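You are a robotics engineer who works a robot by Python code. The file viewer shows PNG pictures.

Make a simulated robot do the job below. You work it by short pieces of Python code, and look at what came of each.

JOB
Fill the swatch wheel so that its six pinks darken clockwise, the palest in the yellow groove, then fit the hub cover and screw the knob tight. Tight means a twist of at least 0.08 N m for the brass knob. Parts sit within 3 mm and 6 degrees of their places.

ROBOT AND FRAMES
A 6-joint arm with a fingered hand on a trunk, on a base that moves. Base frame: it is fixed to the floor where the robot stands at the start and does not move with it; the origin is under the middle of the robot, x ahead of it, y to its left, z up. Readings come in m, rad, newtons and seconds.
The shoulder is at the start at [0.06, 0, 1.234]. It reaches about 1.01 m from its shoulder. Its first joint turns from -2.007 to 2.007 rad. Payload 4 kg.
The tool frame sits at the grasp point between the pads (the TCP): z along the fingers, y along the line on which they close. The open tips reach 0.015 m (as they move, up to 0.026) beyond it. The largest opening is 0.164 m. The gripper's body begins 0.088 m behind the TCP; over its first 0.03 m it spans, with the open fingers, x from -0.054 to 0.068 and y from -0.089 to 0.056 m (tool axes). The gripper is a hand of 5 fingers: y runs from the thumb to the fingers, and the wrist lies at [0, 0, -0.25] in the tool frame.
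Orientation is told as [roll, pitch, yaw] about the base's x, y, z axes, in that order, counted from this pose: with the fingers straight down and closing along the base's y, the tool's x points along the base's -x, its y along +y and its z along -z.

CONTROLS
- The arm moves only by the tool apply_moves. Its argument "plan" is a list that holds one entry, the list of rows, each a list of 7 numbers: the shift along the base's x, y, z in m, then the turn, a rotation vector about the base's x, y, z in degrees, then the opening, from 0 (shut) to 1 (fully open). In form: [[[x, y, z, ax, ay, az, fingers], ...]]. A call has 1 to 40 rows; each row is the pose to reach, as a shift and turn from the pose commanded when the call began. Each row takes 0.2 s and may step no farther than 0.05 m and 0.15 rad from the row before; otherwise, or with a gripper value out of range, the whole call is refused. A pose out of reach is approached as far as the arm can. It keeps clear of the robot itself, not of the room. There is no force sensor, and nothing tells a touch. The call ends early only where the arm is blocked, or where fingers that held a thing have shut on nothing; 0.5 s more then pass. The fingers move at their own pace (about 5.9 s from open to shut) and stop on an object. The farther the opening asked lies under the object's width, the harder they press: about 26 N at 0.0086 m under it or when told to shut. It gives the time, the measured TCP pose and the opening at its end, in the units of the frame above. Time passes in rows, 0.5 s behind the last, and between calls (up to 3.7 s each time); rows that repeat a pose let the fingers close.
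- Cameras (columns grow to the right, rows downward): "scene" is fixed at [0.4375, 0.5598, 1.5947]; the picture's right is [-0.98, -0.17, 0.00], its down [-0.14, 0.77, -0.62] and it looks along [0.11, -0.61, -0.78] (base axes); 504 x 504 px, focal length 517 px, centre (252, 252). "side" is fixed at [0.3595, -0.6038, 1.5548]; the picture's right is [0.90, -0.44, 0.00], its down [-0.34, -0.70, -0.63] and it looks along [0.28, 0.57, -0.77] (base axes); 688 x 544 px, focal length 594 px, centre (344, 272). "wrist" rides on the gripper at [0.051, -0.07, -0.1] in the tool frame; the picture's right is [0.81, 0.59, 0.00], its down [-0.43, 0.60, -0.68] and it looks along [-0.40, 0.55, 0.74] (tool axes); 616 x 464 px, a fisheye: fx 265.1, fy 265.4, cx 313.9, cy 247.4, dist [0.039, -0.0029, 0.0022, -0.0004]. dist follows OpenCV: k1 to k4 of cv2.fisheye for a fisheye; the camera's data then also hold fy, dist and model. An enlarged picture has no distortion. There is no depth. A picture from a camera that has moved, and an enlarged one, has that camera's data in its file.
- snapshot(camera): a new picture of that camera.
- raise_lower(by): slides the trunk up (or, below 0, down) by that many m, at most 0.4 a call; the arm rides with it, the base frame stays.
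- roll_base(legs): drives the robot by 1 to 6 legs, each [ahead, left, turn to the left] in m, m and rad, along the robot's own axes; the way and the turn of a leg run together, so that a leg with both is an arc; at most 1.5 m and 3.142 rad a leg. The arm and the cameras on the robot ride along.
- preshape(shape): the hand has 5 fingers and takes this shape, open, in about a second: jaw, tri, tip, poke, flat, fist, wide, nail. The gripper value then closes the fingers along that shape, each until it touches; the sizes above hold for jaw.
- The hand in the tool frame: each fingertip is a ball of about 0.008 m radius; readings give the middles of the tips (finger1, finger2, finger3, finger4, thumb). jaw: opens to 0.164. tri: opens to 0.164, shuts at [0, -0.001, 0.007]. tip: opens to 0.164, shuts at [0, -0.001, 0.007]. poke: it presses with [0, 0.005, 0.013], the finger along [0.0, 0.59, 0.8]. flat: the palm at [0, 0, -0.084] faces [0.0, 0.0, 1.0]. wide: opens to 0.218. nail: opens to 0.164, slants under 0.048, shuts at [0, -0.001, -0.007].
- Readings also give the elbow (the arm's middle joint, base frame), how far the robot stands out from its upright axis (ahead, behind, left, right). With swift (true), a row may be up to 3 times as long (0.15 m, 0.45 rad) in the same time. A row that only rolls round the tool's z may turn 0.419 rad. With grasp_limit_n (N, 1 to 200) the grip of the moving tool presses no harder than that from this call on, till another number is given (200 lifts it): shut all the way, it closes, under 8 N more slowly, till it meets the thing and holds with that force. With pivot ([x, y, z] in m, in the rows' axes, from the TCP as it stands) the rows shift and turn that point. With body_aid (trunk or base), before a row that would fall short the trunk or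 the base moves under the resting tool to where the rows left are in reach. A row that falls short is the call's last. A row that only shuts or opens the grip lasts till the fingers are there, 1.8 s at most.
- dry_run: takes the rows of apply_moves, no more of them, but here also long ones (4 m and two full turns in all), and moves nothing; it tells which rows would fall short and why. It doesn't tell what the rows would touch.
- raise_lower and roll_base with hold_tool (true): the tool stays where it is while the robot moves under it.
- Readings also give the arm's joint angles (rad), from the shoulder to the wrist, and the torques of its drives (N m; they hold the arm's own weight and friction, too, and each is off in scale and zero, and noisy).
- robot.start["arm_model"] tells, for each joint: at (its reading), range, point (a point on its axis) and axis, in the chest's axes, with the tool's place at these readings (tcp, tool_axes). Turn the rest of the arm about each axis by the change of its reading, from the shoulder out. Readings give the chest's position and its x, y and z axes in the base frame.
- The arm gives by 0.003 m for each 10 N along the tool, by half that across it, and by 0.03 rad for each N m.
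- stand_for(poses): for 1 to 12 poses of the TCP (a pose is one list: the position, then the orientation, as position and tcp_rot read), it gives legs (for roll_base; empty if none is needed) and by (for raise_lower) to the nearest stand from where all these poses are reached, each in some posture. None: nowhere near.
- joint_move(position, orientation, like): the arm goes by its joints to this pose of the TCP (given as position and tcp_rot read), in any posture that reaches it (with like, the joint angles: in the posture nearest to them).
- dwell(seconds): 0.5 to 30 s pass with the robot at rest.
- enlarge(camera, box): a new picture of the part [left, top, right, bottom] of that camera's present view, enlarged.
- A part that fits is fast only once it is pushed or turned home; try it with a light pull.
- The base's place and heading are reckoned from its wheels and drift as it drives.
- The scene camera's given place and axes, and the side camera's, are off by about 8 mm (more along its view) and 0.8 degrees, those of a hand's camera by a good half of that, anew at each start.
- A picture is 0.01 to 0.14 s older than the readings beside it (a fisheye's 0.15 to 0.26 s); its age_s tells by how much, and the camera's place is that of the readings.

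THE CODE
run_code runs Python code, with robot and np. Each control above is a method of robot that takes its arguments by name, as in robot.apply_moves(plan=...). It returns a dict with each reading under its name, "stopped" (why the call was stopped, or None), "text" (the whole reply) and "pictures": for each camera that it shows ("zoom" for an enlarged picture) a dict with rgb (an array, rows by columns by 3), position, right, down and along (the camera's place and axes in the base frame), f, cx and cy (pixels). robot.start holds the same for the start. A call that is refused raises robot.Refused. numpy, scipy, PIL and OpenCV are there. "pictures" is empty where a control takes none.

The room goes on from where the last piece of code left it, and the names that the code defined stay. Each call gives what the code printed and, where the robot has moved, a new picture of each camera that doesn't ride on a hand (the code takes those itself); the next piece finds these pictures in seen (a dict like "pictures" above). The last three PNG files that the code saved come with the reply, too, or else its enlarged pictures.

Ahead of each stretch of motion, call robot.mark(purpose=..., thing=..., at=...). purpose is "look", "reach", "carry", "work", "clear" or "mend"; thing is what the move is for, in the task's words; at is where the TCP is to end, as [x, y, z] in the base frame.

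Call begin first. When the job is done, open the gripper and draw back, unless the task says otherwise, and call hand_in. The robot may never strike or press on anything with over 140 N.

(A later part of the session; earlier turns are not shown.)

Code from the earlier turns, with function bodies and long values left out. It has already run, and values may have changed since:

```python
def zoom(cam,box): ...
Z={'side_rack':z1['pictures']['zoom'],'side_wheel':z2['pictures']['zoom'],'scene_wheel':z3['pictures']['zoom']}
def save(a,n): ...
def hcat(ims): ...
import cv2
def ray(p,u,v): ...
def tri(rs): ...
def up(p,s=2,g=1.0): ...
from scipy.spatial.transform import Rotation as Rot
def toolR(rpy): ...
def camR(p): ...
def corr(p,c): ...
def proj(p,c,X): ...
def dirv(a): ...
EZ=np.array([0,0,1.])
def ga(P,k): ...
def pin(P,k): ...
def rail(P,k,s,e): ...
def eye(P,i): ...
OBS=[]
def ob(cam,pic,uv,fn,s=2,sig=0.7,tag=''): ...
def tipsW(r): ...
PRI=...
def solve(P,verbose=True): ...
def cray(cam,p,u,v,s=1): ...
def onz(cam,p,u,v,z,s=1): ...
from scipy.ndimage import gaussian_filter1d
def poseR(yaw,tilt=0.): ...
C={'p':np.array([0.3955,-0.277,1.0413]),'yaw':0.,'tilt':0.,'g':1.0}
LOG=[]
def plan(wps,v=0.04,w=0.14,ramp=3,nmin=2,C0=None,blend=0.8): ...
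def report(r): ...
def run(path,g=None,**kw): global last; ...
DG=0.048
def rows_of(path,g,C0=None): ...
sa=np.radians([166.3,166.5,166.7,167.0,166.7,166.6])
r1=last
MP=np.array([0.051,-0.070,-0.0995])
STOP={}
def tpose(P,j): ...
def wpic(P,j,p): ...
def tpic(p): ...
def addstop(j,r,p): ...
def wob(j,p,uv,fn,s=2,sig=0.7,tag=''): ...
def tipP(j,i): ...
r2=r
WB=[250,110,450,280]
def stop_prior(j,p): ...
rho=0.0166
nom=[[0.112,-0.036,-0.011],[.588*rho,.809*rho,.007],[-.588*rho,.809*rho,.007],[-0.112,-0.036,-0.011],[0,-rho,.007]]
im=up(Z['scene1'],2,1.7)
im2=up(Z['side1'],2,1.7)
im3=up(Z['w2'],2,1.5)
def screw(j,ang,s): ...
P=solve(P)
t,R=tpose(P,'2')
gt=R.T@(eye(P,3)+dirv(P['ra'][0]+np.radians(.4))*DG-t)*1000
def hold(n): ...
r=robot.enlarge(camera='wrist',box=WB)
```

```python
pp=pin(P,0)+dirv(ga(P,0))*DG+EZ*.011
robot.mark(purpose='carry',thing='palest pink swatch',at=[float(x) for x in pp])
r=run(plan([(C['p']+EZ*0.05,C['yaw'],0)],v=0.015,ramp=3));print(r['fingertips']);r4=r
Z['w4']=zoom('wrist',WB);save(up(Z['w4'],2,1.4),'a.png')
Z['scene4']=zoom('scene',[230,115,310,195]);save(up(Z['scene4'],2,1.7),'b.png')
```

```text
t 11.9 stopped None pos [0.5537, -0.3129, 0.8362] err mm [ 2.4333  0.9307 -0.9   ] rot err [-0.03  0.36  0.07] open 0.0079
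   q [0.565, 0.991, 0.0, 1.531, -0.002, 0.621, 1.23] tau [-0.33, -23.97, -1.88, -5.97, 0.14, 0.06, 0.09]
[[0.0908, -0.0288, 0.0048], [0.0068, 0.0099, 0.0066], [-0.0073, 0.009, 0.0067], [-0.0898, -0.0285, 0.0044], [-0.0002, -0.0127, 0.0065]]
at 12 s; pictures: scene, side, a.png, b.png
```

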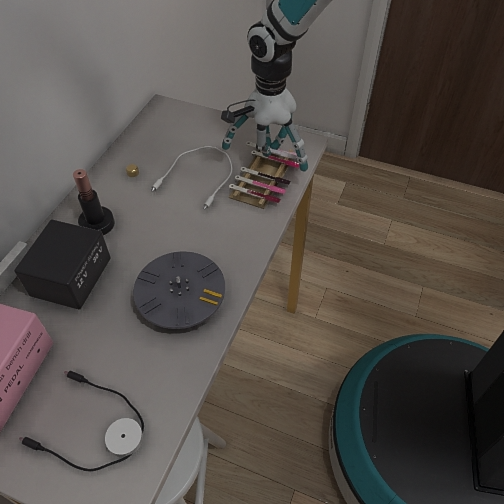

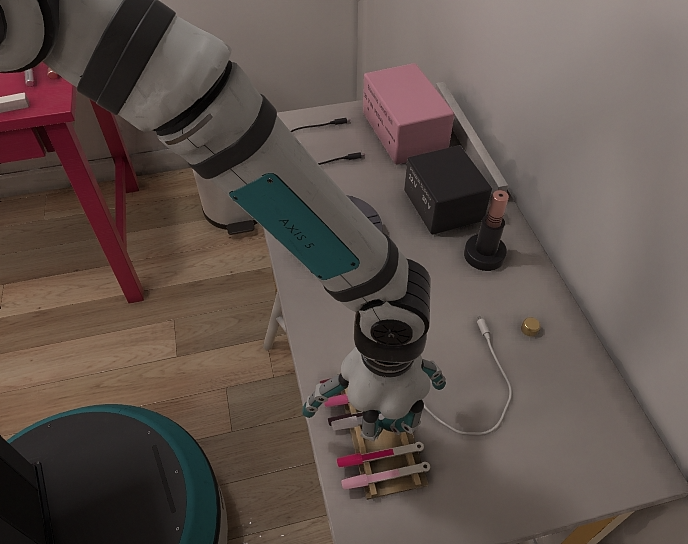

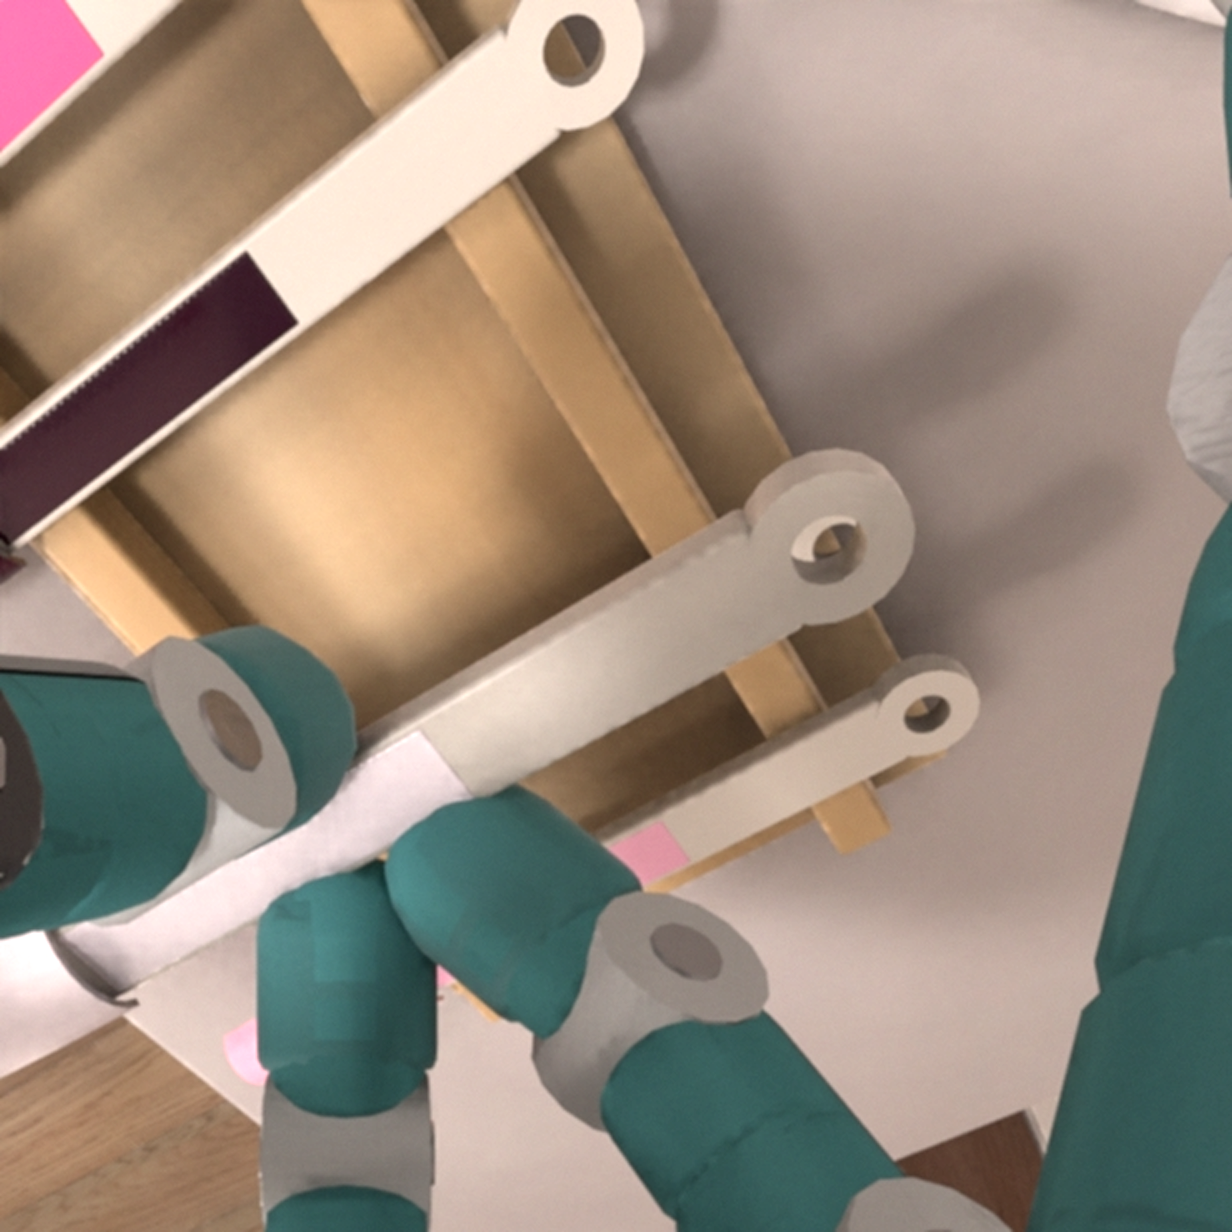

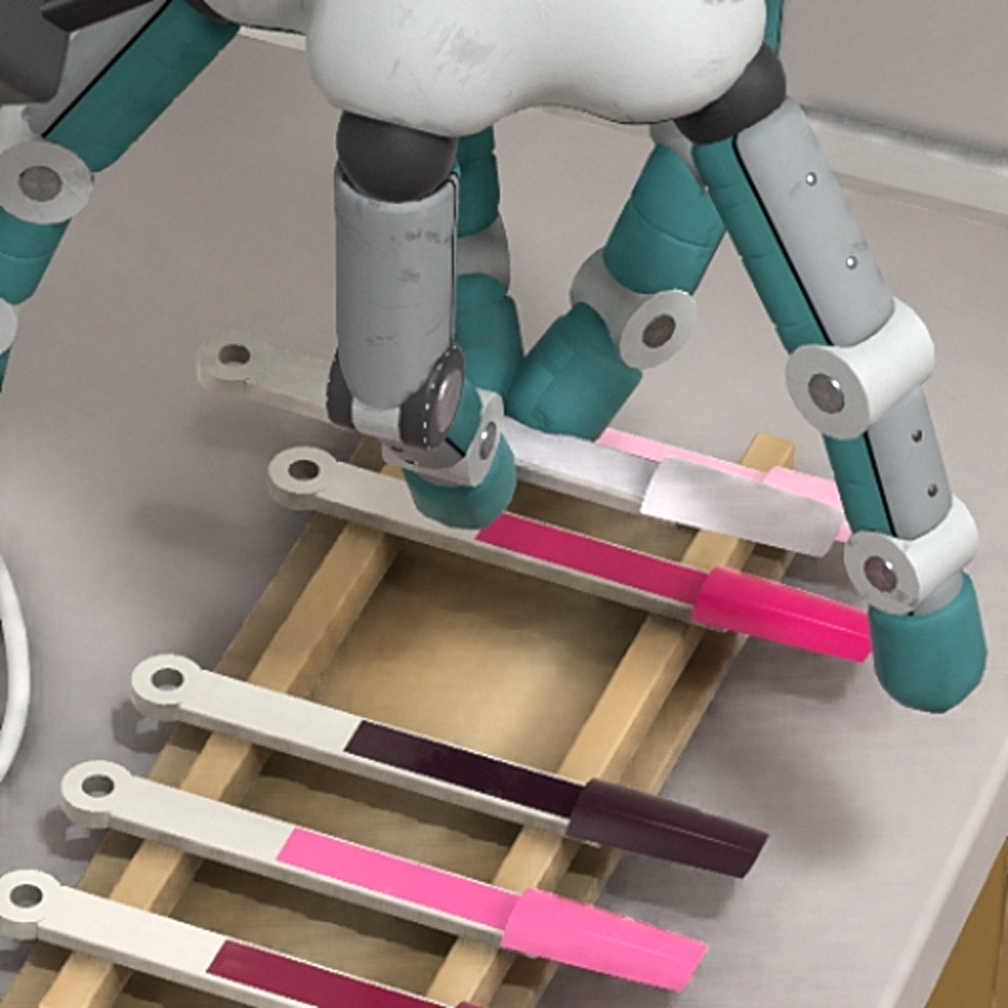

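```python
r=robot.dry_run(plan=[rows_of(hold(1),0)]);print(r['text']);print(tipsW(r4))
r=robot.snapshot(camera='wrist');print(r['text']);save(up(r['pictures']['wrist'],2,1.3),'a.png')
```

```text
every row is in reach
fingertips at the last pose, as now bent (base frame): [[0.646, -0.305, 0.831], [0.556, -0.325, 0.829], [0.543, -0.322, 0.829], [0.47, -0.265, 0.831], [0.554, -0.302, 0.829]]
[[ 0.6486 -0.3051  0.8308]
 [ 0.5581 -0.3241  0.8296]
 [ 0.5445 -0.32    0.8296]
 [ 0.4725 -0.265   0.8323]
 [ 0.5563 -0.3005  0.8297]]
taken
at 12 s; pictures: scene, side, a.png
```

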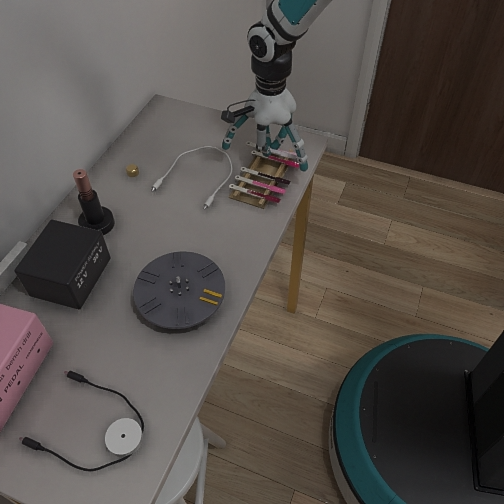

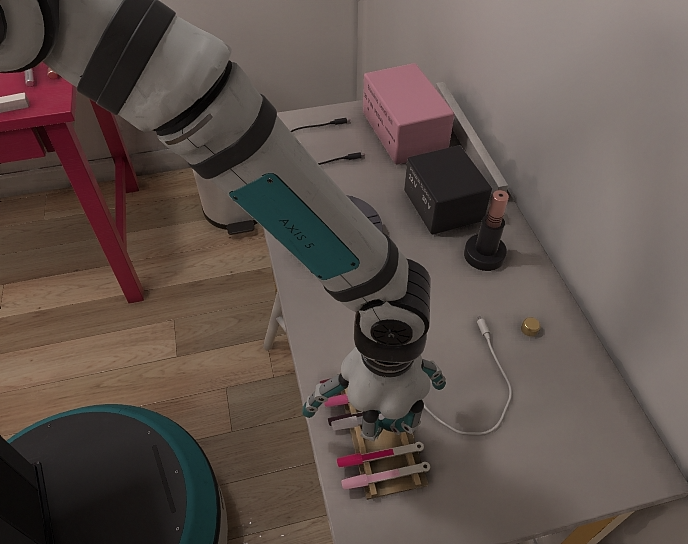

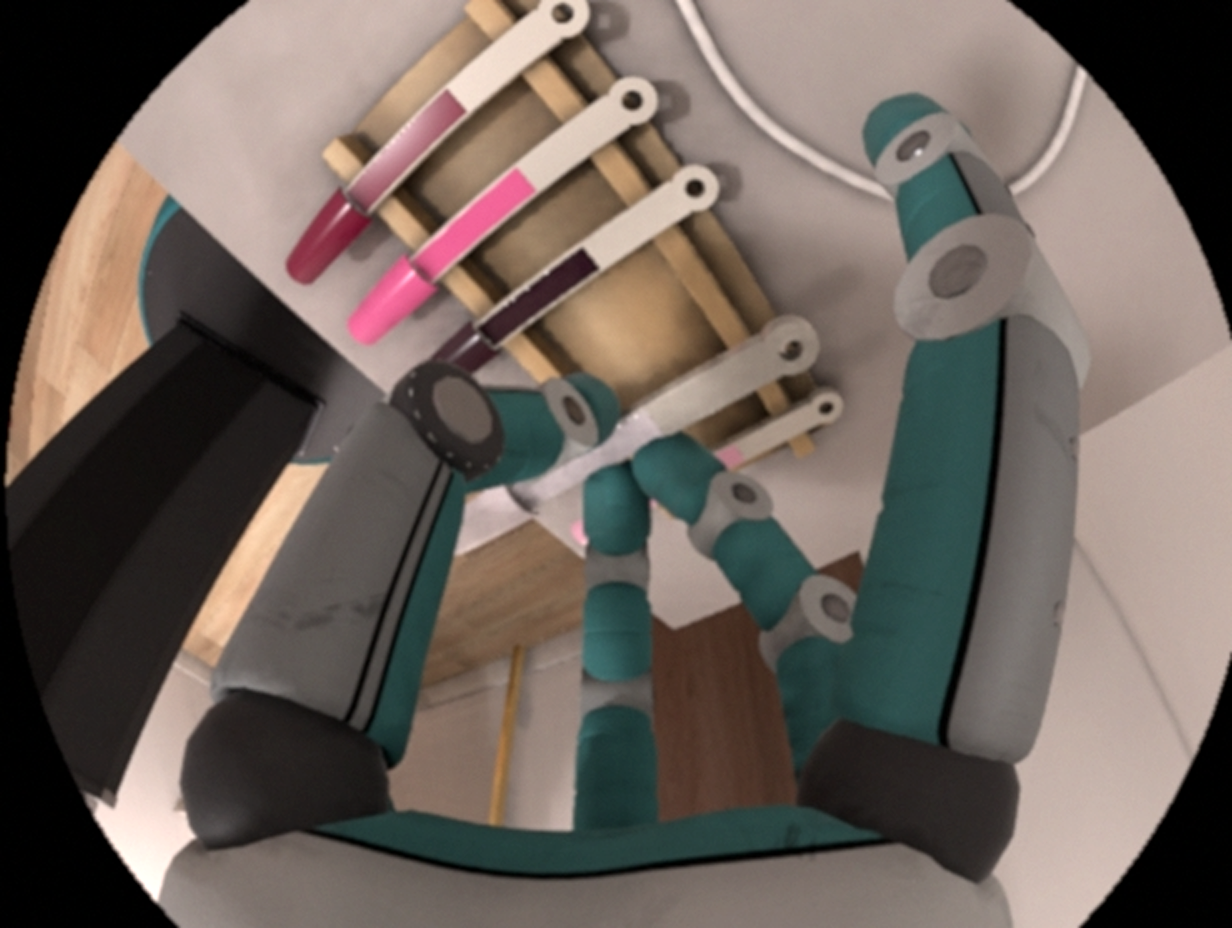

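```python
r=robot.dwell(seconds=1.0);report(r);print(r['fingertips']);r5=r
Z['w5']=zoom('wrist',WB);save(up(Z['w5'],2,1.4),'a.png')
```

```text
t 12.9 stopped None pos [0.5534, -0.3126, 0.8363] err mm [ 2.1333  1.2307 -0.8   ] rot err [-0.03  0.36  0.07] open 0.0086
   q [0.565, 0.991, 0.0, 1.532, -0.002, 0.621, 1.232] tau [-0.02, -23.35, -1.85, -6.38, 0.13, 0.05, 0.05]
[[0.0908, -0.0288, 0.0048], [0.007, 0.0104, 0.0052], [-0.0073, 0.009, 0.0067], [-0.0898, -0.0285, 0.0044], [-0.0002, -0.0127, 0.0065]]
at 13 s; pictures: scene, side, a.png
```

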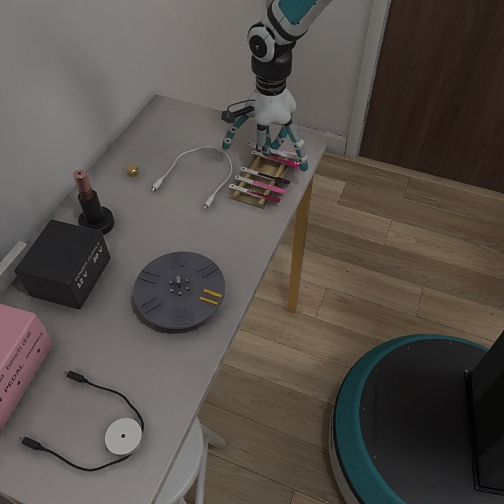

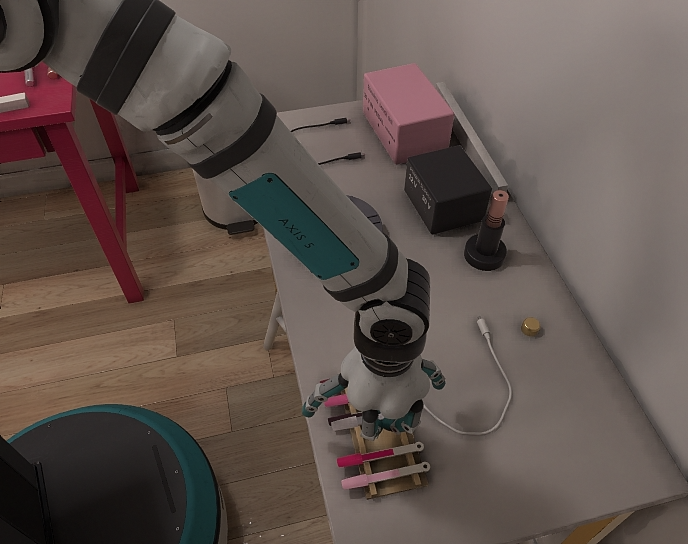

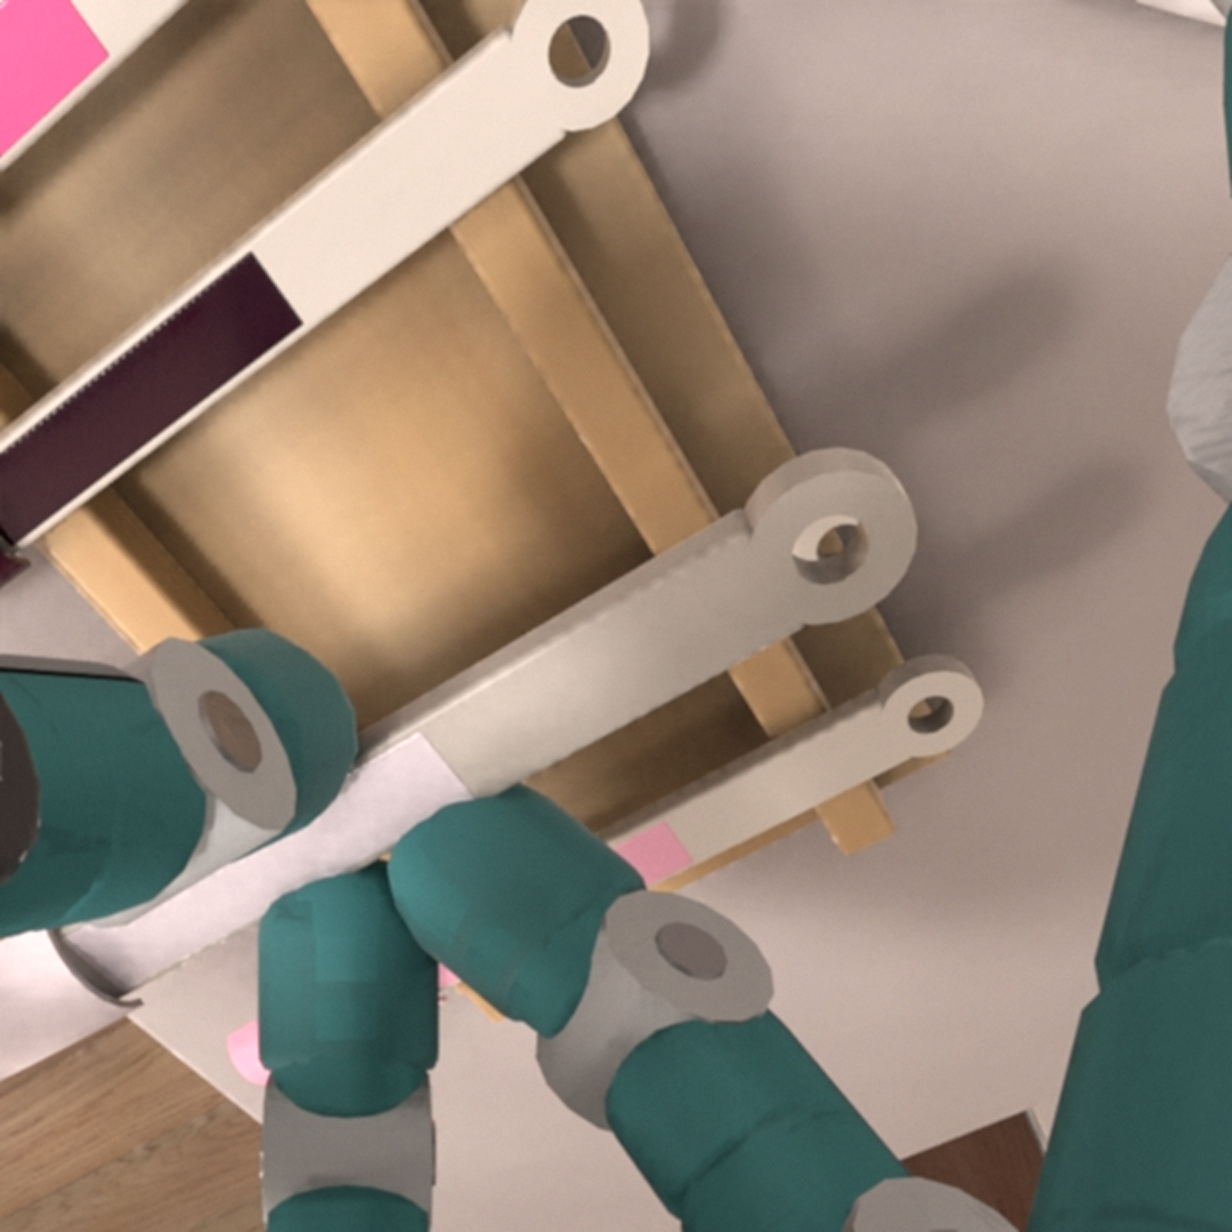

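```python
def plan(wps,v=0.04,w=0.14,ramp=3,nmin=2,C0=None,blend=0.8,tail=(0.03,0.2,0.5,0.8)):
    C0=C0 or C
    S=[np.r_[C0['p'],C0['yaw'],C0['tilt']]]+[np.r_[p,y,t] for p,y,t in wps];S=np.array(S)
    d=np.diff(S,axis=0);L=np.maximum(np.linalg.norm(d[:,:3],axis=1)/np.asarray(v),np.radians(np.hypot(d[:,3],d[:,4]))/w)+1e-6
    s=np.r_[0,np.cumsum(L)];u=np.linspace(0,s[-1],600)
    D=np.stack([np.interp(u,s,S[:,i]) for i in range(5)],1)
    if len(wps)>1:
        E=np.vstack([2*D[0]-D[:0:-1],D,2*D[-1]-D[-2::-1]])
        D=gaussian_filter1d(E,min(blend/s[-1]*600,80),axis=0)[599:1199]
    head=[(i+1)/ramp for i in range(ramp-1)];tl=list(tail[::-1])
    m=max(1,int(np.ceil(s[-1]-sum(head)-sum(tl))))
    vel=np.array(head+[1]*m+tl);t=np.cumsum(vel)/vel.sum()*s[-1]
    out=np.stack([np.interp(t,u,D[:,i]) for i in range(5)],1);out[-1]=S[-1]
    return out
OBS[:]=[o for o in OBS if not(o[5]=='scr' and o[1] is Z['scene2'])]
OBS[:]=[(o[0],o[1],o[2],o[3],o[4]*3,o[5]) if o[5]=='scr' else o for o in OBS]
addstop('5',r5,Z['w5']);P['h3']=np.array([.048,-.002,.004])
def inhand(j,key):
    def f(P):
        t,R=tpose(P,j);return t+R@P[key]
    return f
wob('5',Z['w5'],(579,50),lambda P:eye(P,2),sig=1,tag='eye5');wob('5',Z['w5'],(930,714),lambda P:eye(P,5),sig=1,tag='eye5')
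for i,uv in {2:(277,288),5:(680,842)}.items(): wob('5',Z['w5'],uv,lambda P,i=i:eye(P,i)+dirv(P['ra'][0]+sa[i]-np.radians(166.5))*.0355,sig=2,tag='paint5')
wob('5',Z['w5'],(829.5,549),inhand('5','h3'),sig=1,tag='h');ob('scene',Z['scene4'],(233,354),inhand('5','h3'),sig=1,tag='h')
P=solve(P)
def place_pose(k,h,tilt,eye_top_h,dyaw=0):
    yaw=np.degrees(ga(P,k))-360+dyaw
    if yaw<-270: yaw+=360
    X=pin(P,k).copy();X[2]=P['wc'][2]+eye_top_h
    return X-poseR(yaw,tilt)@h,yaw
OFF=np.array([0.001,0.001,-0.0012])
pp,yaw=place_pose(0,P['h3'],4,0.026);pp=pp-OFF;print(pp,yaw)
path=plan([(np.r_[C['p'][:2]+[0.004,0.04],0.86],C['yaw'],0),(np.r_[pp[:2]-[0,0.01],0.865],yaw,4),(pp,yaw,4)],v=[0.04,0.045,0.02]);print(len(path))
r=run(path,grasp_limit_n=3);print(r['fingertips']);r6=r
Z['w6']=zoom('wrist',WB);save(up(Z['w6'],2,1.4),'a.png')
SB=[135,245,219,329];DB=[278,180,392,270]
Z['scene6']=zoom('scene',SB);save(up(Z['scene6'],2,1.7),'b.png')
Z['side6']=zoom('side',DB);save(up(Z['side6'],2,1.7),'c.png')
```

```text
scene [ 0.0034  0.0082  0.0131 -0.0072 -0.0014 -0.004 ] +- [0.0028 0.002  0.0024 0.0017 0.0022 0.0024]
side [ 0.     -0.0002  0.0012  0.0008 -0.0023  0.0022] +- [0.0014 0.0013 0.0017 0.0014 0.002  0.0023]
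wrist [ 0.0018  0.0028  0.0052 -0.0049 -0.0013  0.0038] +- [0.0006 0.0006 0.0006 0.0026 0.0027 0.0028]
wc [0.6582 0.0551 0.7974] +- [0.0012 0.001  0.0008]
wa [2.9418] +- [0.0028]
wd [0.017  0.0083 0.0303 0.0459 0.0795 0.0086 0.0033] +- [0.0001 0.0002 0.0003 0.0001 0.0002 0.     0.0002]
e0 [ 0.6198 -0.2342  0.7808] +- [0.0005 0.0006 0.0007]
ra [2.9081 0.0298] +- [0.003  0.0001]
knob [ 0.855  -0.254   0.7782] +- [0.001  0.0011 0.001 ]
cover [0.6771 0.3256 0.7753] +- [0.0019 0.0016 0.001 ]
T0 [ 0.0005  0.0003 -0.0009  0.0013 -0.0002  0.0005] +- [0.0006 0.0006 0.0007 0.0013 0.0013 0.0013]
T1 [ 0.0003 -0.0017 -0.0001  0.0004 -0.0007  0.    ] +- [0.0004 0.0004 0.0004 0.0013 0.0014 0.0012]
T2 [-0.0014  0.0008  0.0001  0.0011  0.0012  0.0006] +- [0.0004 0.0004 0.0005 0.0014 0.0014 0.0012]
scr [ 0.0314 -0.0111  0.0095  0.008 ] +- [0.0004 0.0009 0.0006 0.0011]
T5 [-0.0014  0.0007 -0.0004  0.0008  0.      0.0001] +- [0.0004 0.0004 0.0005 0.0014 0.0014 0.0013]
h3 [ 0.0477 -0.0029  0.0024] +- [0.0004 0.0008 0.0011]
{('side', 'rail'): (np.float64(0.7), np.float64(2.1)), ('side', 'pin'): (np.float64(0.3), np.float64(0.4)), ('side', 'post'): (np.float64(0.4), np.float64(0.4)), ('scene', 'rail'): (np.float64(1.0), np.float64(1.5)), ('scene', 'pin'): (np.float64(0.3), np.float64(0.4)), ('scene', 'post'): (np.float64(0.7), np.float64(0.7)), ('side', 'eye'): (np.float64(0.4), np.float64(0.5)), ('scene', 'eye'): (np.float64(0.3), np.float64(0.5)), ('side', 'knob'): (np.float64(0.5), np.float64(0.5)), ('scene', 'knob'): (np.float64(0.8), np.float64(0.8)), ('side', 'cover'): (np.float64(1.0), np.float64(1.0)), ('scene', 'cover'): (np.float64(0.5), np.float64(0.5)), ('scene', 'tip'): (np.float64(2.7), np.float64(4.4)), ('side', 'tip'): (np.float64(3.2), np.float64(6.3)), ('side', 'foot'): (np.float64(0.4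), np.float64(0.6)), ('wrist', 'eye0'): (np.float64(0.2), np.float64(0.4)), ('wrist', 'eye1'): (np.float64(0.4), np.float64(0.8)), ('wrist', 'paint1'): (np.float64(1.5), np.float64(1.7)), ('wrist', 'tip1'): (np.float64(5.1), np.float64(8.3)), ('scene', 'tip1'): (np.float64(3.1), np.float64(4.2)), ('side', 'tip1'): (np.float64(1.6), np.float64(1.6)), ('wrist', 'eye2'): (np.float64(1.1), np.float64(1.7)), ('wrist', 'paint2'): (np.float64(1.5), np.float64(2.6)), ('wrist', 'scr'): (np.float64(13.0), np.float64(20.3)), ('scene', 'scr'): (np.float64(7.1), np.float64(10.9)), ('side', 'scr'): (np.float64(3.2), np.float64(3.2)), ('wrist', 'eye5'): (np.float64(0.4), np.float64(0.6)), ('wrist', 'paint5'): (np.float64(0.7), np.float64(0.9)), ('wrist', 'h'): (np.float64(0.1), np.float64(0.1)), ('scene', 'h'): (np.float64(0.2), np.float64(0.2))}
[0.5935 0.064  0.8304] -191.4464314530907
14
t 16.5 stopped None pos [0.5947, 0.0656, 0.8299] err mm [ 1.2434  1.5879 -0.4637] rot err [ 0.    0.01 -0.16] open 0.0092
   q [-0.11, 0.953, 0.0, 1.646, 0.038, 0.607, 1.852] tau [0.14, -22.21, -2.01, -5.95, 0.18, 0.15, 0.0]
[[0.1009, -0.0326, -0.0024], [0.0077, 0.0109, 0.0074], [-0.0084, 0.0096, 0.0066], [-0.1006, -0.0323, -0.0025], [0.0002, -0.0133, 0.0069]]
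at 17 s; pictures: scene, side, a.png, b.png, c.png
```

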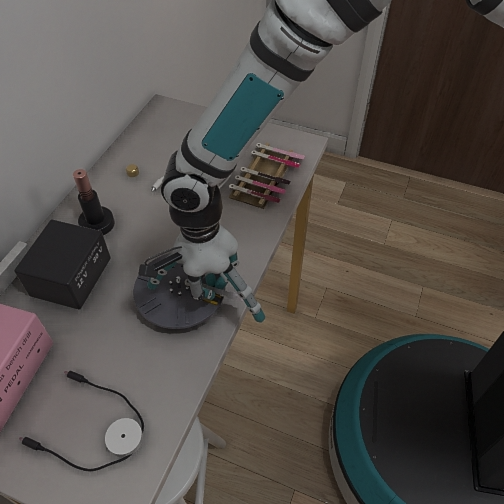

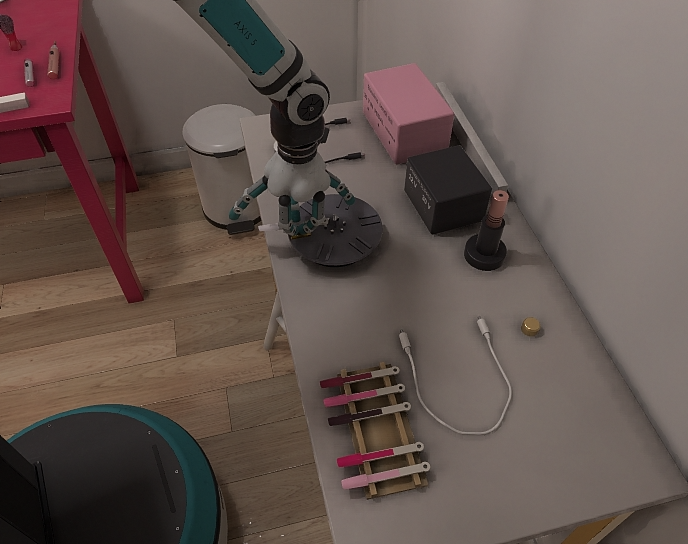

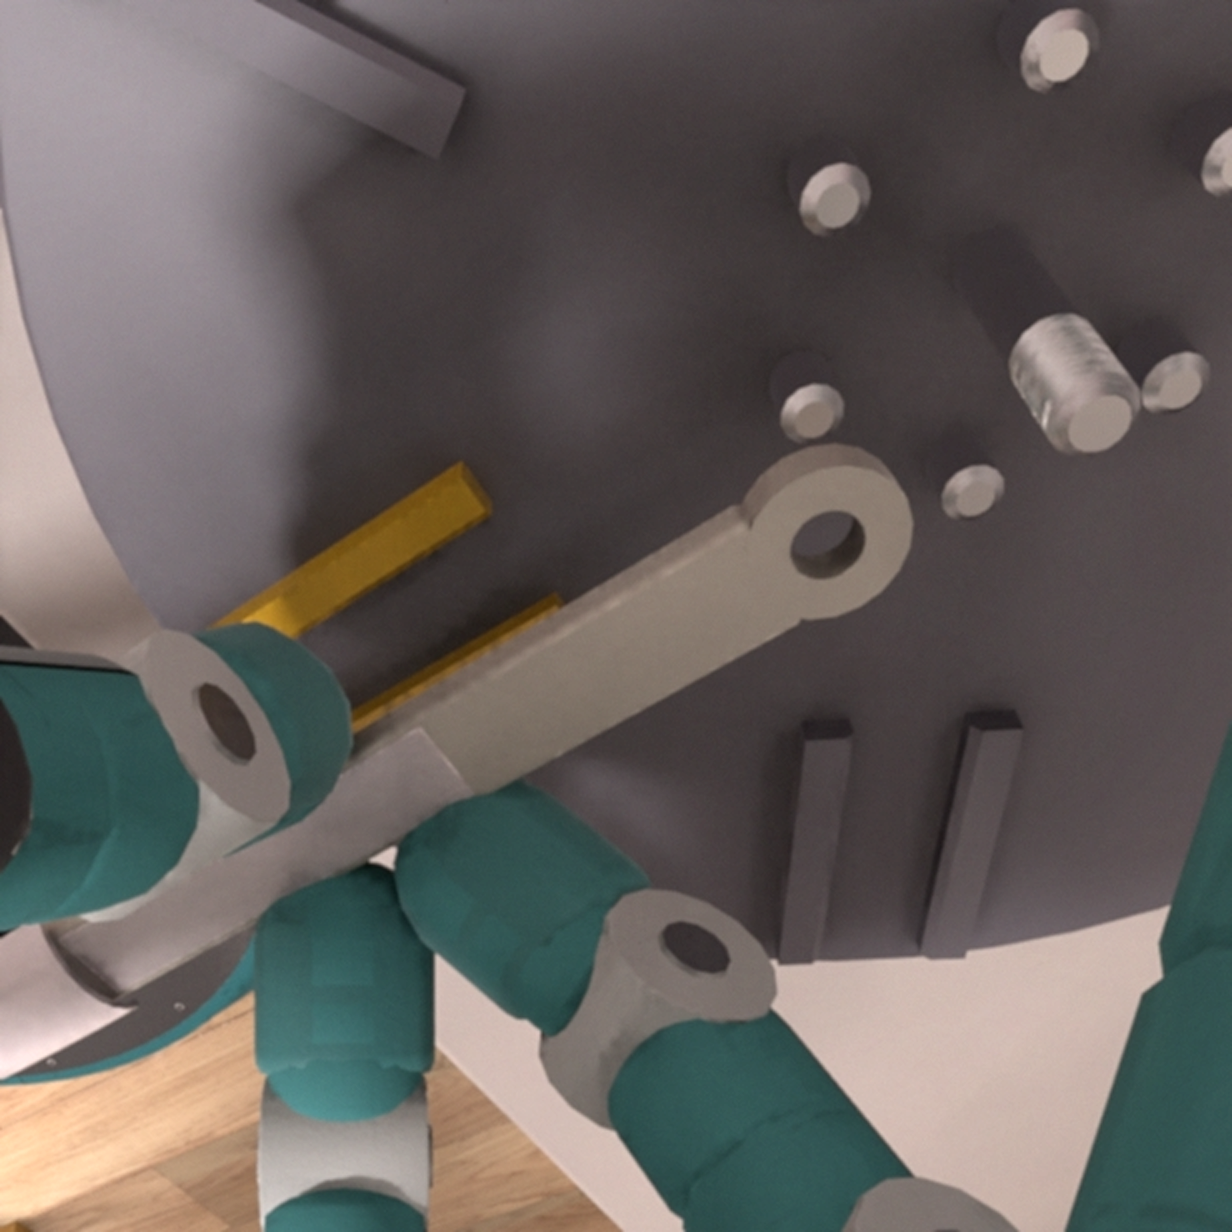

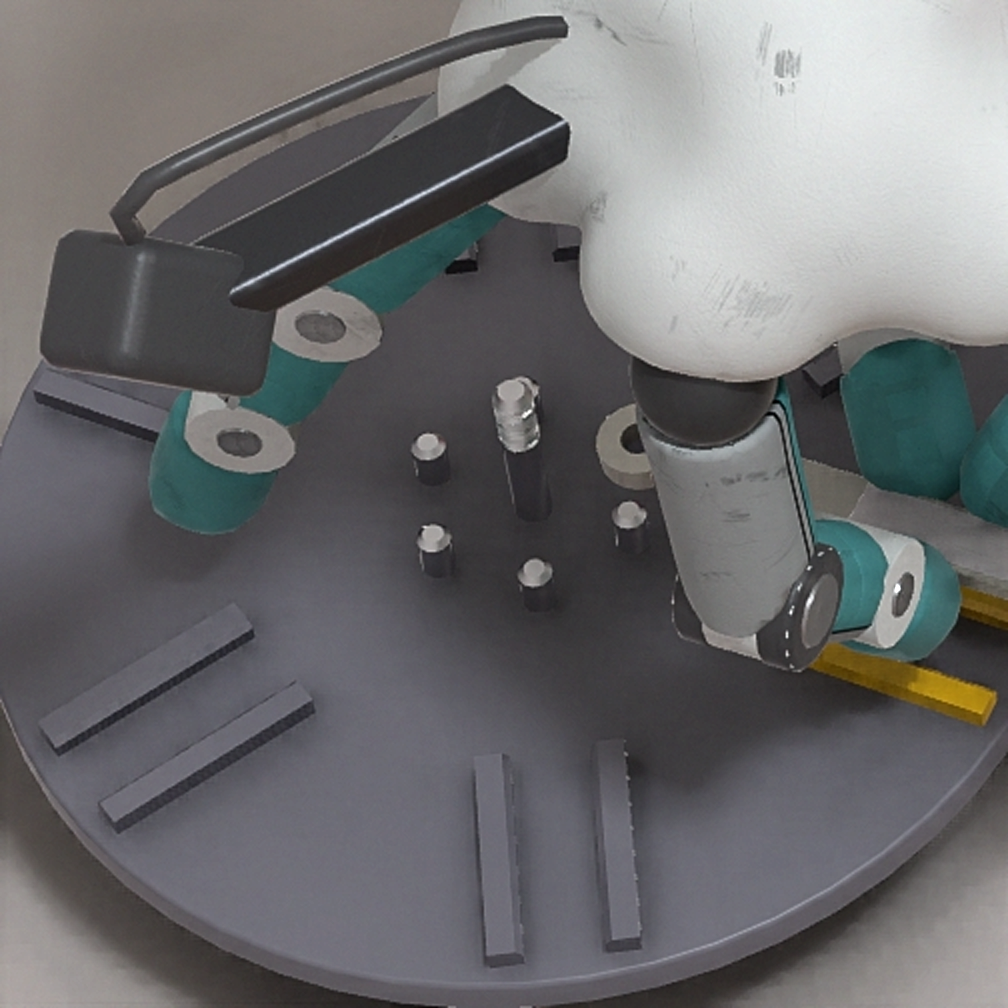

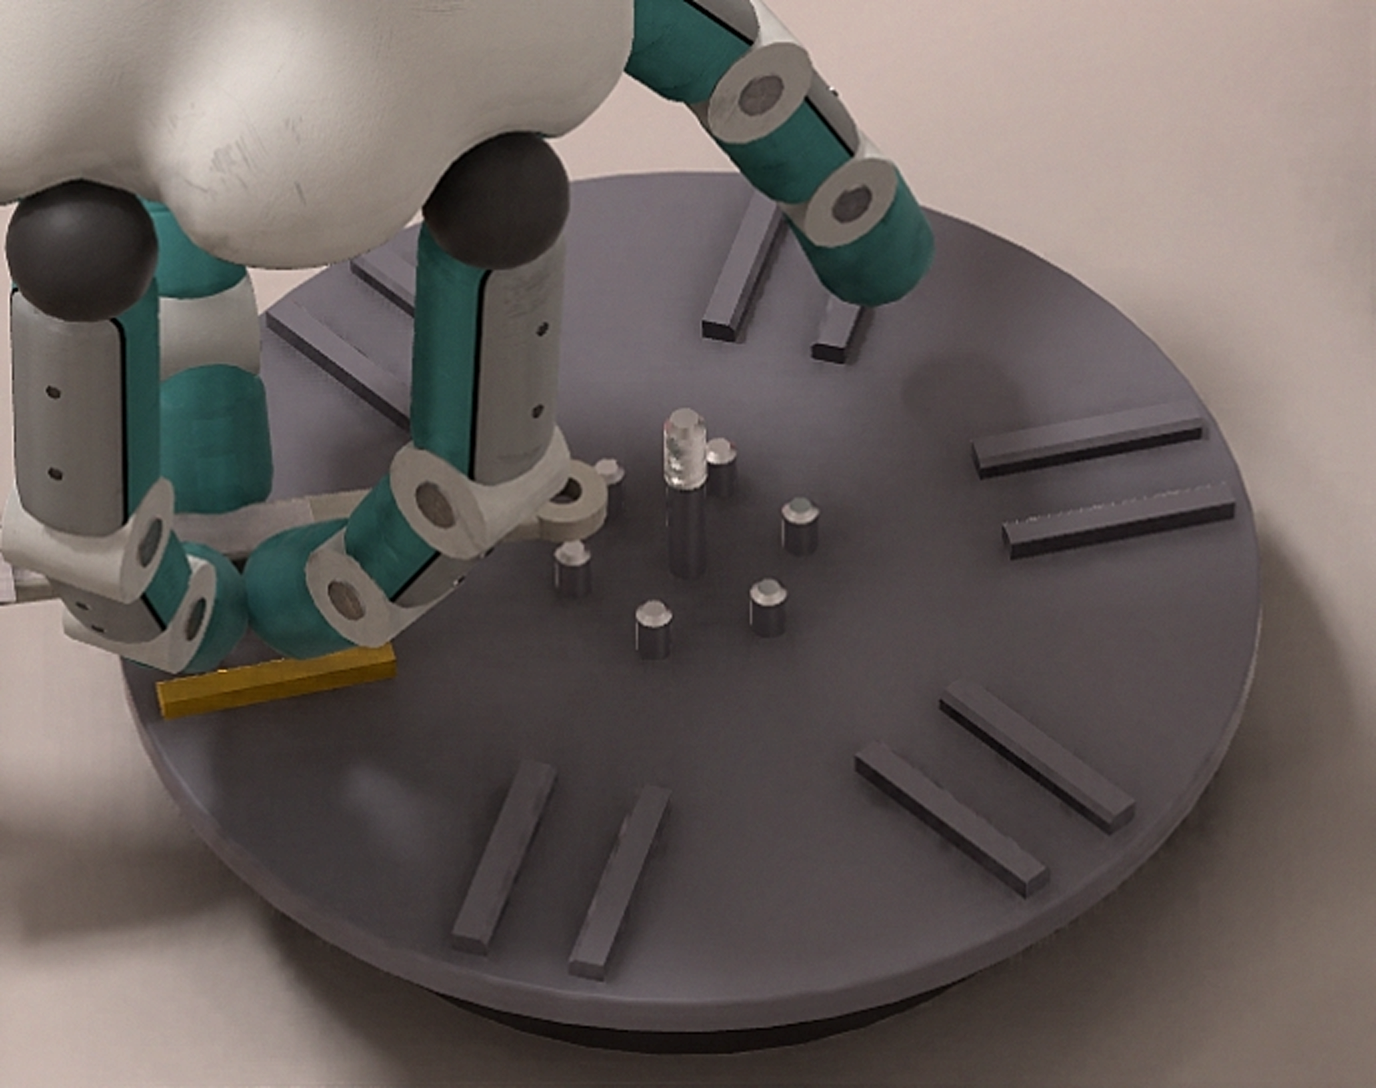

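```python
addstop('6',r6,Z['w6']);P['h6']=P['h3'].copy()
for k,uv in {0:(813,416),1:(837,204),2:(1063,55),4:(1178,386),5:(975,495)}.items(): wob('6',Z['w6'],uv,lambda P,k=k:pin(P,k),sig=1,tag='pin6')
wob('6',Z['w6'],(1101,422),lambda P:P['wc']+EZ*P['wd'][2],sig=1,tag='post6')
for s,e,uv in [(-1,0,(825,738)),(1,0,(996,728)),(-1,1,(794,963)),(1,1,(948,957))]: wob('6',Z['w6'],uv,lambda P,s=s,e=e:rail(P,5,s,e),sig=1.5,tag='rail6')
wob('6',Z['w6'],(827.5,545),inhand('6','h6'),sig=1,tag='h');ob('scene',Z['scene6'],(638,438),inhand('6','h6'),sig=1,tag='h');ob('side',Z['side6'],(564,491),inhand('6','h6'),sig=1,tag='h')
P=solve(P)
t,R=tpose(P,'6');E=t+R@P['h6'];print('eye-pin',(E-pin(P,0))*1000,'true-cmd',(t-C['p'])*1000)
def toolpt(p,uv,z,s=2): return onz('wrist',tpic(p),*uv,z,s)
for z in (.002,.003,.004): print(z,toolpt(Z['w6'],(447,762),z)*1000,toolpt(Z['w6'],(422,728),z)*1000,toolpt(Z['w6'],(88,962),z)*1000)
```

```text
scene [ 0.0005  0.0092  0.0102 -0.0068  0.0003 -0.0016] +- [0.0019 0.0017 0.0017 0.0016 0.0017 0.0016]
side [-0.0008 -0.0003 -0.0006  0.0012 -0.0005  0.0043] +- [0.0012 0.0012 0.0014 0.0013 0.0015 0.0016]
wrist [ 0.0024  0.0028  0.0052 -0.0049 -0.0043  0.0055] +- [0.0005 0.0005 0.0006 0.0023 0.0022 0.0022]
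wc [0.6599 0.0557 0.797 ] +- [0.0007 0.0007 0.0007]
wa [2.9391] +- [0.0018]
wd [0.0169 0.0082 0.0305 0.046  0.0797 0.0086 0.0033] +- [0.0001 0.0002 0.0003 0.0001 0.0001 0.     0.0002]
e0 [ 0.6206 -0.2344  0.7805] +- [0.0004 0.0005 0.0006]
ra [2.9051 0.0299] +- [0.0021 0.0001]
knob [ 0.8563 -0.2548  0.7779] +- [0.0008 0.0008 0.0009]
cover [0.6797 0.3269 0.7748] +- [0.0011 0.001  0.0009]
T0 [ 0.0005  0.0005 -0.0008  0.0016 -0.0003  0.0008] +- [0.0006 0.0006 0.0006 0.0013 0.0013 0.0013]
T1 [ 0.0006 -0.0017 -0.0002  0.0003 -0.0008  0.0001] +- [0.0003 0.0004 0.0004 0.0013 0.0014 0.0012]
T2 [-0.0011  0.0009 -0.      0.001   0.0011  0.0007] +- [0.0004 0.0004 0.0004 0.0014 0.0014 0.0012]
scr [ 0.0316 -0.0111  0.0097  0.0082] +- [0.0004 0.0009 0.0006 0.0011]
T5 [-0.0011  0.0007 -0.0004  0.0007 -0.0001  0.0002] +- [0.0004 0.0004 0.0005 0.0014 0.0014 0.0013]
h3 [ 0.0479 -0.0026  0.0027] +- [0.0003 0.0008 0.0011]
T6 [-0.0009  0.0001 -0.0005 -0.0004 -0.0001 -0.0013] +- [0.0006 0.0006 0.0005 0.0014 0.0014 0.0013]
h6 [ 0.0482 -0.0009  0.0059] +- [0.0003 0.0005 0.0007]
{('side', 'rail'): (np.float64(0.7), np.float64(2.0)), ('side', 'pin'): (np.float64(0.4), np.float64(0.7)), ('side', 'post'): (np.float64(0.5), np.float64(0.5)), ('scene', 'rail'): (np.float64(1.0), np.float64(1.6)), ('scene', 'pin'): (np.float64(0.5), np.float64(0.6)), ('scene', 'post'): (np.float64(0.6), np.float64(0.6)), ('side', 'eye'): (np.float64(0.3), np.float64(0.5)), ('scene', 'eye'): (np.float64(0.4), np.float64(0.6)), ('side', 'knob'): (np.float64(0.7), np.float64(0.7)), ('scene', 'knob'): (np.float64(1.2), np.float64(1.2)), ('side', 'cover'): (np.float64(0.9), np.float64(0.9)), ('scene', 'cover'): (np.float64(0.5), np.float64(0.5)), ('scene', 'tip'): (np.float64(3.0), np.float64(4.6)), ('side', 'tip'): (np.float64(3.3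), np.float64(6.8)), ('side', 'foot'): (np.float64(0.5), np.float64(0.7)), ('wrist', 'eye0'): (np.float64(0.2), np.float64(0.3)), ('wrist', 'eye1'): (np.float64(0.4), np.float64(0.9)), ('wrist', 'paint1'): (np.float64(1.7), np.float64(1.9)), ('wrist', 'tip1'): (np.float64(5.1), np.float64(8.3)), ('scene', 'tip1'): (np.float64(3.2), np.float64(4.3)), ('side', 'tip1'): (np.float64(0.2), np.float64(0.2)), ('wrist', 'eye2'): (np.float64(1.1), np.float64(1.7)), ('wrist', 'paint2'): (np.float64(1.6), np.float64(2.6)), ('wrist', 'scr'): (np.float64(13.8), np.float64(22.1)), ('scene', 'scr'): (np.float64(7.0), np.float64(11.0)), ('side', 'scr'): (np.float64(3.4), np.float64(3.4)), ('wrist', 'eye5'): (np.float64(0.4), np.float64(0.6)), ('wrist', 'paint5'): (np.float64(1.0), np.float64(1.2)), ('wrist', 'h'): (np.float64(1.1), np.float64(2.1)), ('scene', 'h'): (np.float64(1.3), np.float64(2.3)), ('wrist', 'pin6'): (np.float64(0.8), np.float64(1.0)), ('wrist', 'post6'): (np.float64(0.6), np.float64(0.6)), ('wrist', 'rail6'): (np.float64(1.3), np.float64(3.3)), ('side', 'h'): (np.float64(2.2), np.float64(2.2))}
eye-pin [-2.7772 -2.2564 14.9607] true-cmd [ 0.3055  1.641  -0.9495]
0.002 [13.2963 -4.1018  2.    ] [13.5601 -8.2174  2.    ] [-28.159   -5.3774   2.    ]
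0.003 [12.9307 -3.4989  3.    ] [13.1971 -7.6559  3.    ] [-28.941   -4.7874   3.    ]
0.004 [12.5651 -2.896   4.    ] [12.8341 -7.0943  4.    ] [-29.7229  -4.1973   4.    ]
at 17 s; pictures: none, as the robot has not moved
```

```python
Z['w6b']=zoom('wrist',WB);Z['scene6b']=zoom('scene',SB);Z['side6b']=zoom('side',DB)
def shift(a,b,box):
    x0,y0,x1,y1=[int(v/2) for v in box]
    A=cv2.cvtColor(a['rgb'],cv2.COLOR_RGB2GRAY)[y0:y1,x0:x1].astype(np.float32);Bq=cv2.cvtColor(b['rgb'],cv2.COLOR_RGB2GRAY)[y0:y1,x0:x1].astype(np.float32)
    W=np.eye(2,3,dtype=np.float32);_,W=cv2.findTransformECC(A,Bq,W,cv2.MOTION_TRANSLATION);return W[:,2]*2
print(shift(Z['w6'],Z['w6b'],(760,120,1200,440)),shift(Z['scene6'],Z['scene6b'],(600,100,1000,400)),shift(Z['side6'],Z['side6b'],(0,0,600,300)))
for k in ('w6','w6b','scene6','side6'): print(k,Z[k]['position'],Z[k]['age_s'])
print(robot.dry_run(plan=[rows_of(hold(1),0)])['text'],tipsW(r6))
```

```text
[0.0075 0.0123] [ 0.0046 -0.0173] [ 0.0114 -0.0036]
w6 [0.665  0.1237 0.9246] 0.218
w6b [0.665  0.1237 0.9246] 0.218
scene6 [0.4375 0.5598 1.5947] 0.025
side6 [ 0.3595 -0.6038  1.5548] 0.02
every row is in reach
fingertips at the last pose, as now bent (base frame): [[0.699, 0.077, 0.825], [0.599, 0.052, 0.822], [0.583, 0.056, 0.823], [0.502, 0.117, 0.839], [0.596, 0.077, 0.823]] [[0.7    0.0772 0.8252]
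 [0.5995 0.0535 0.822 ]
 [0.5841 0.058  0.8239]
 [0.5031 0.1174 0.8394]
 [0.5971 0.0787 0.823 ]]
at 17 s; pictures: scene, side, 060_zoom.png, 061_zoom.png, 062_zoom.png
```

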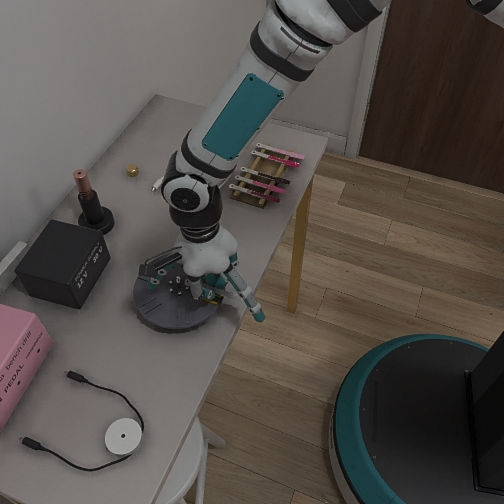

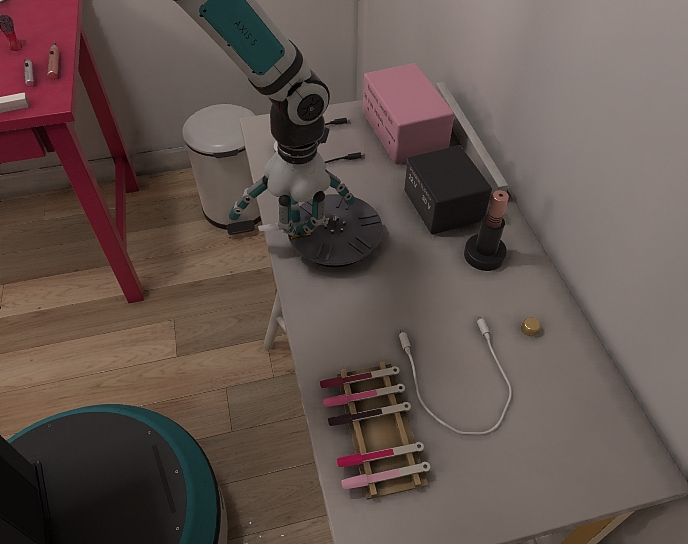

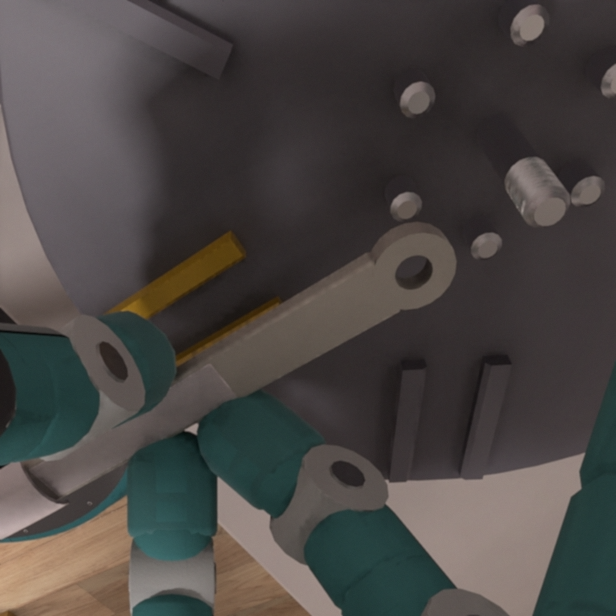

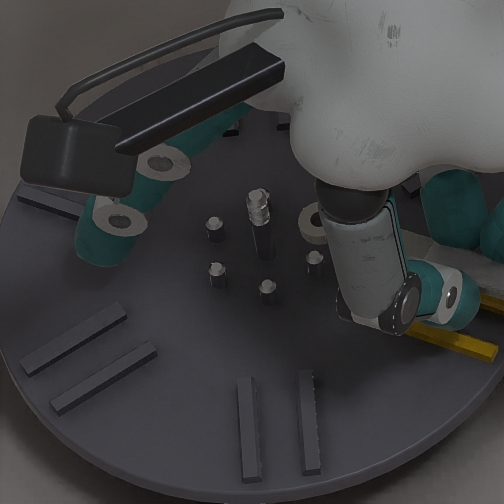

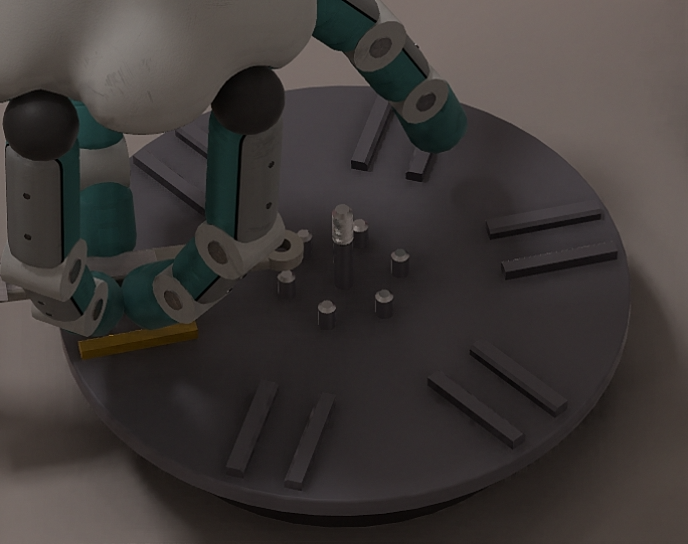

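```python
Z['side6c']=zoom('side',[245,185,345,264]);Z['w6c']=zoom('wrist',[200,200,320,300])
Z['scene6c']=zoom('scene',[175,255,255,335])
save(up(Z['side6c'],2,1.8),'a.png');save(up(Z['w6c'],2,1.2),'b.png');save(up(Z['scene6c'],2,1.8),'c.png')
E6=tri([cray('scene',Z['scene6'],638,438,2),cray('side',Z['side6'],564,491,2)]);print(E6,(E6[0]-pin(P,0))*1000)
pp=tri([cray('scene',Z['scene6'],628,511,2),cray('side',Z['side6'],572,549,2)]);print(pp,(pp[0]-pin(P,0))*1000)
```

```text
(array([0.6411, 0.0564, 0.8202]), [0.0001, 0.0001]) [-2.2771 -2.7484 15.0019]
(array([0.6433, 0.0593, 0.8046]), [0.0002, 0.0002]) [-0.0295  0.2098 -0.6549]
at 17 s; pictures: a.png, b.png, c.png
```

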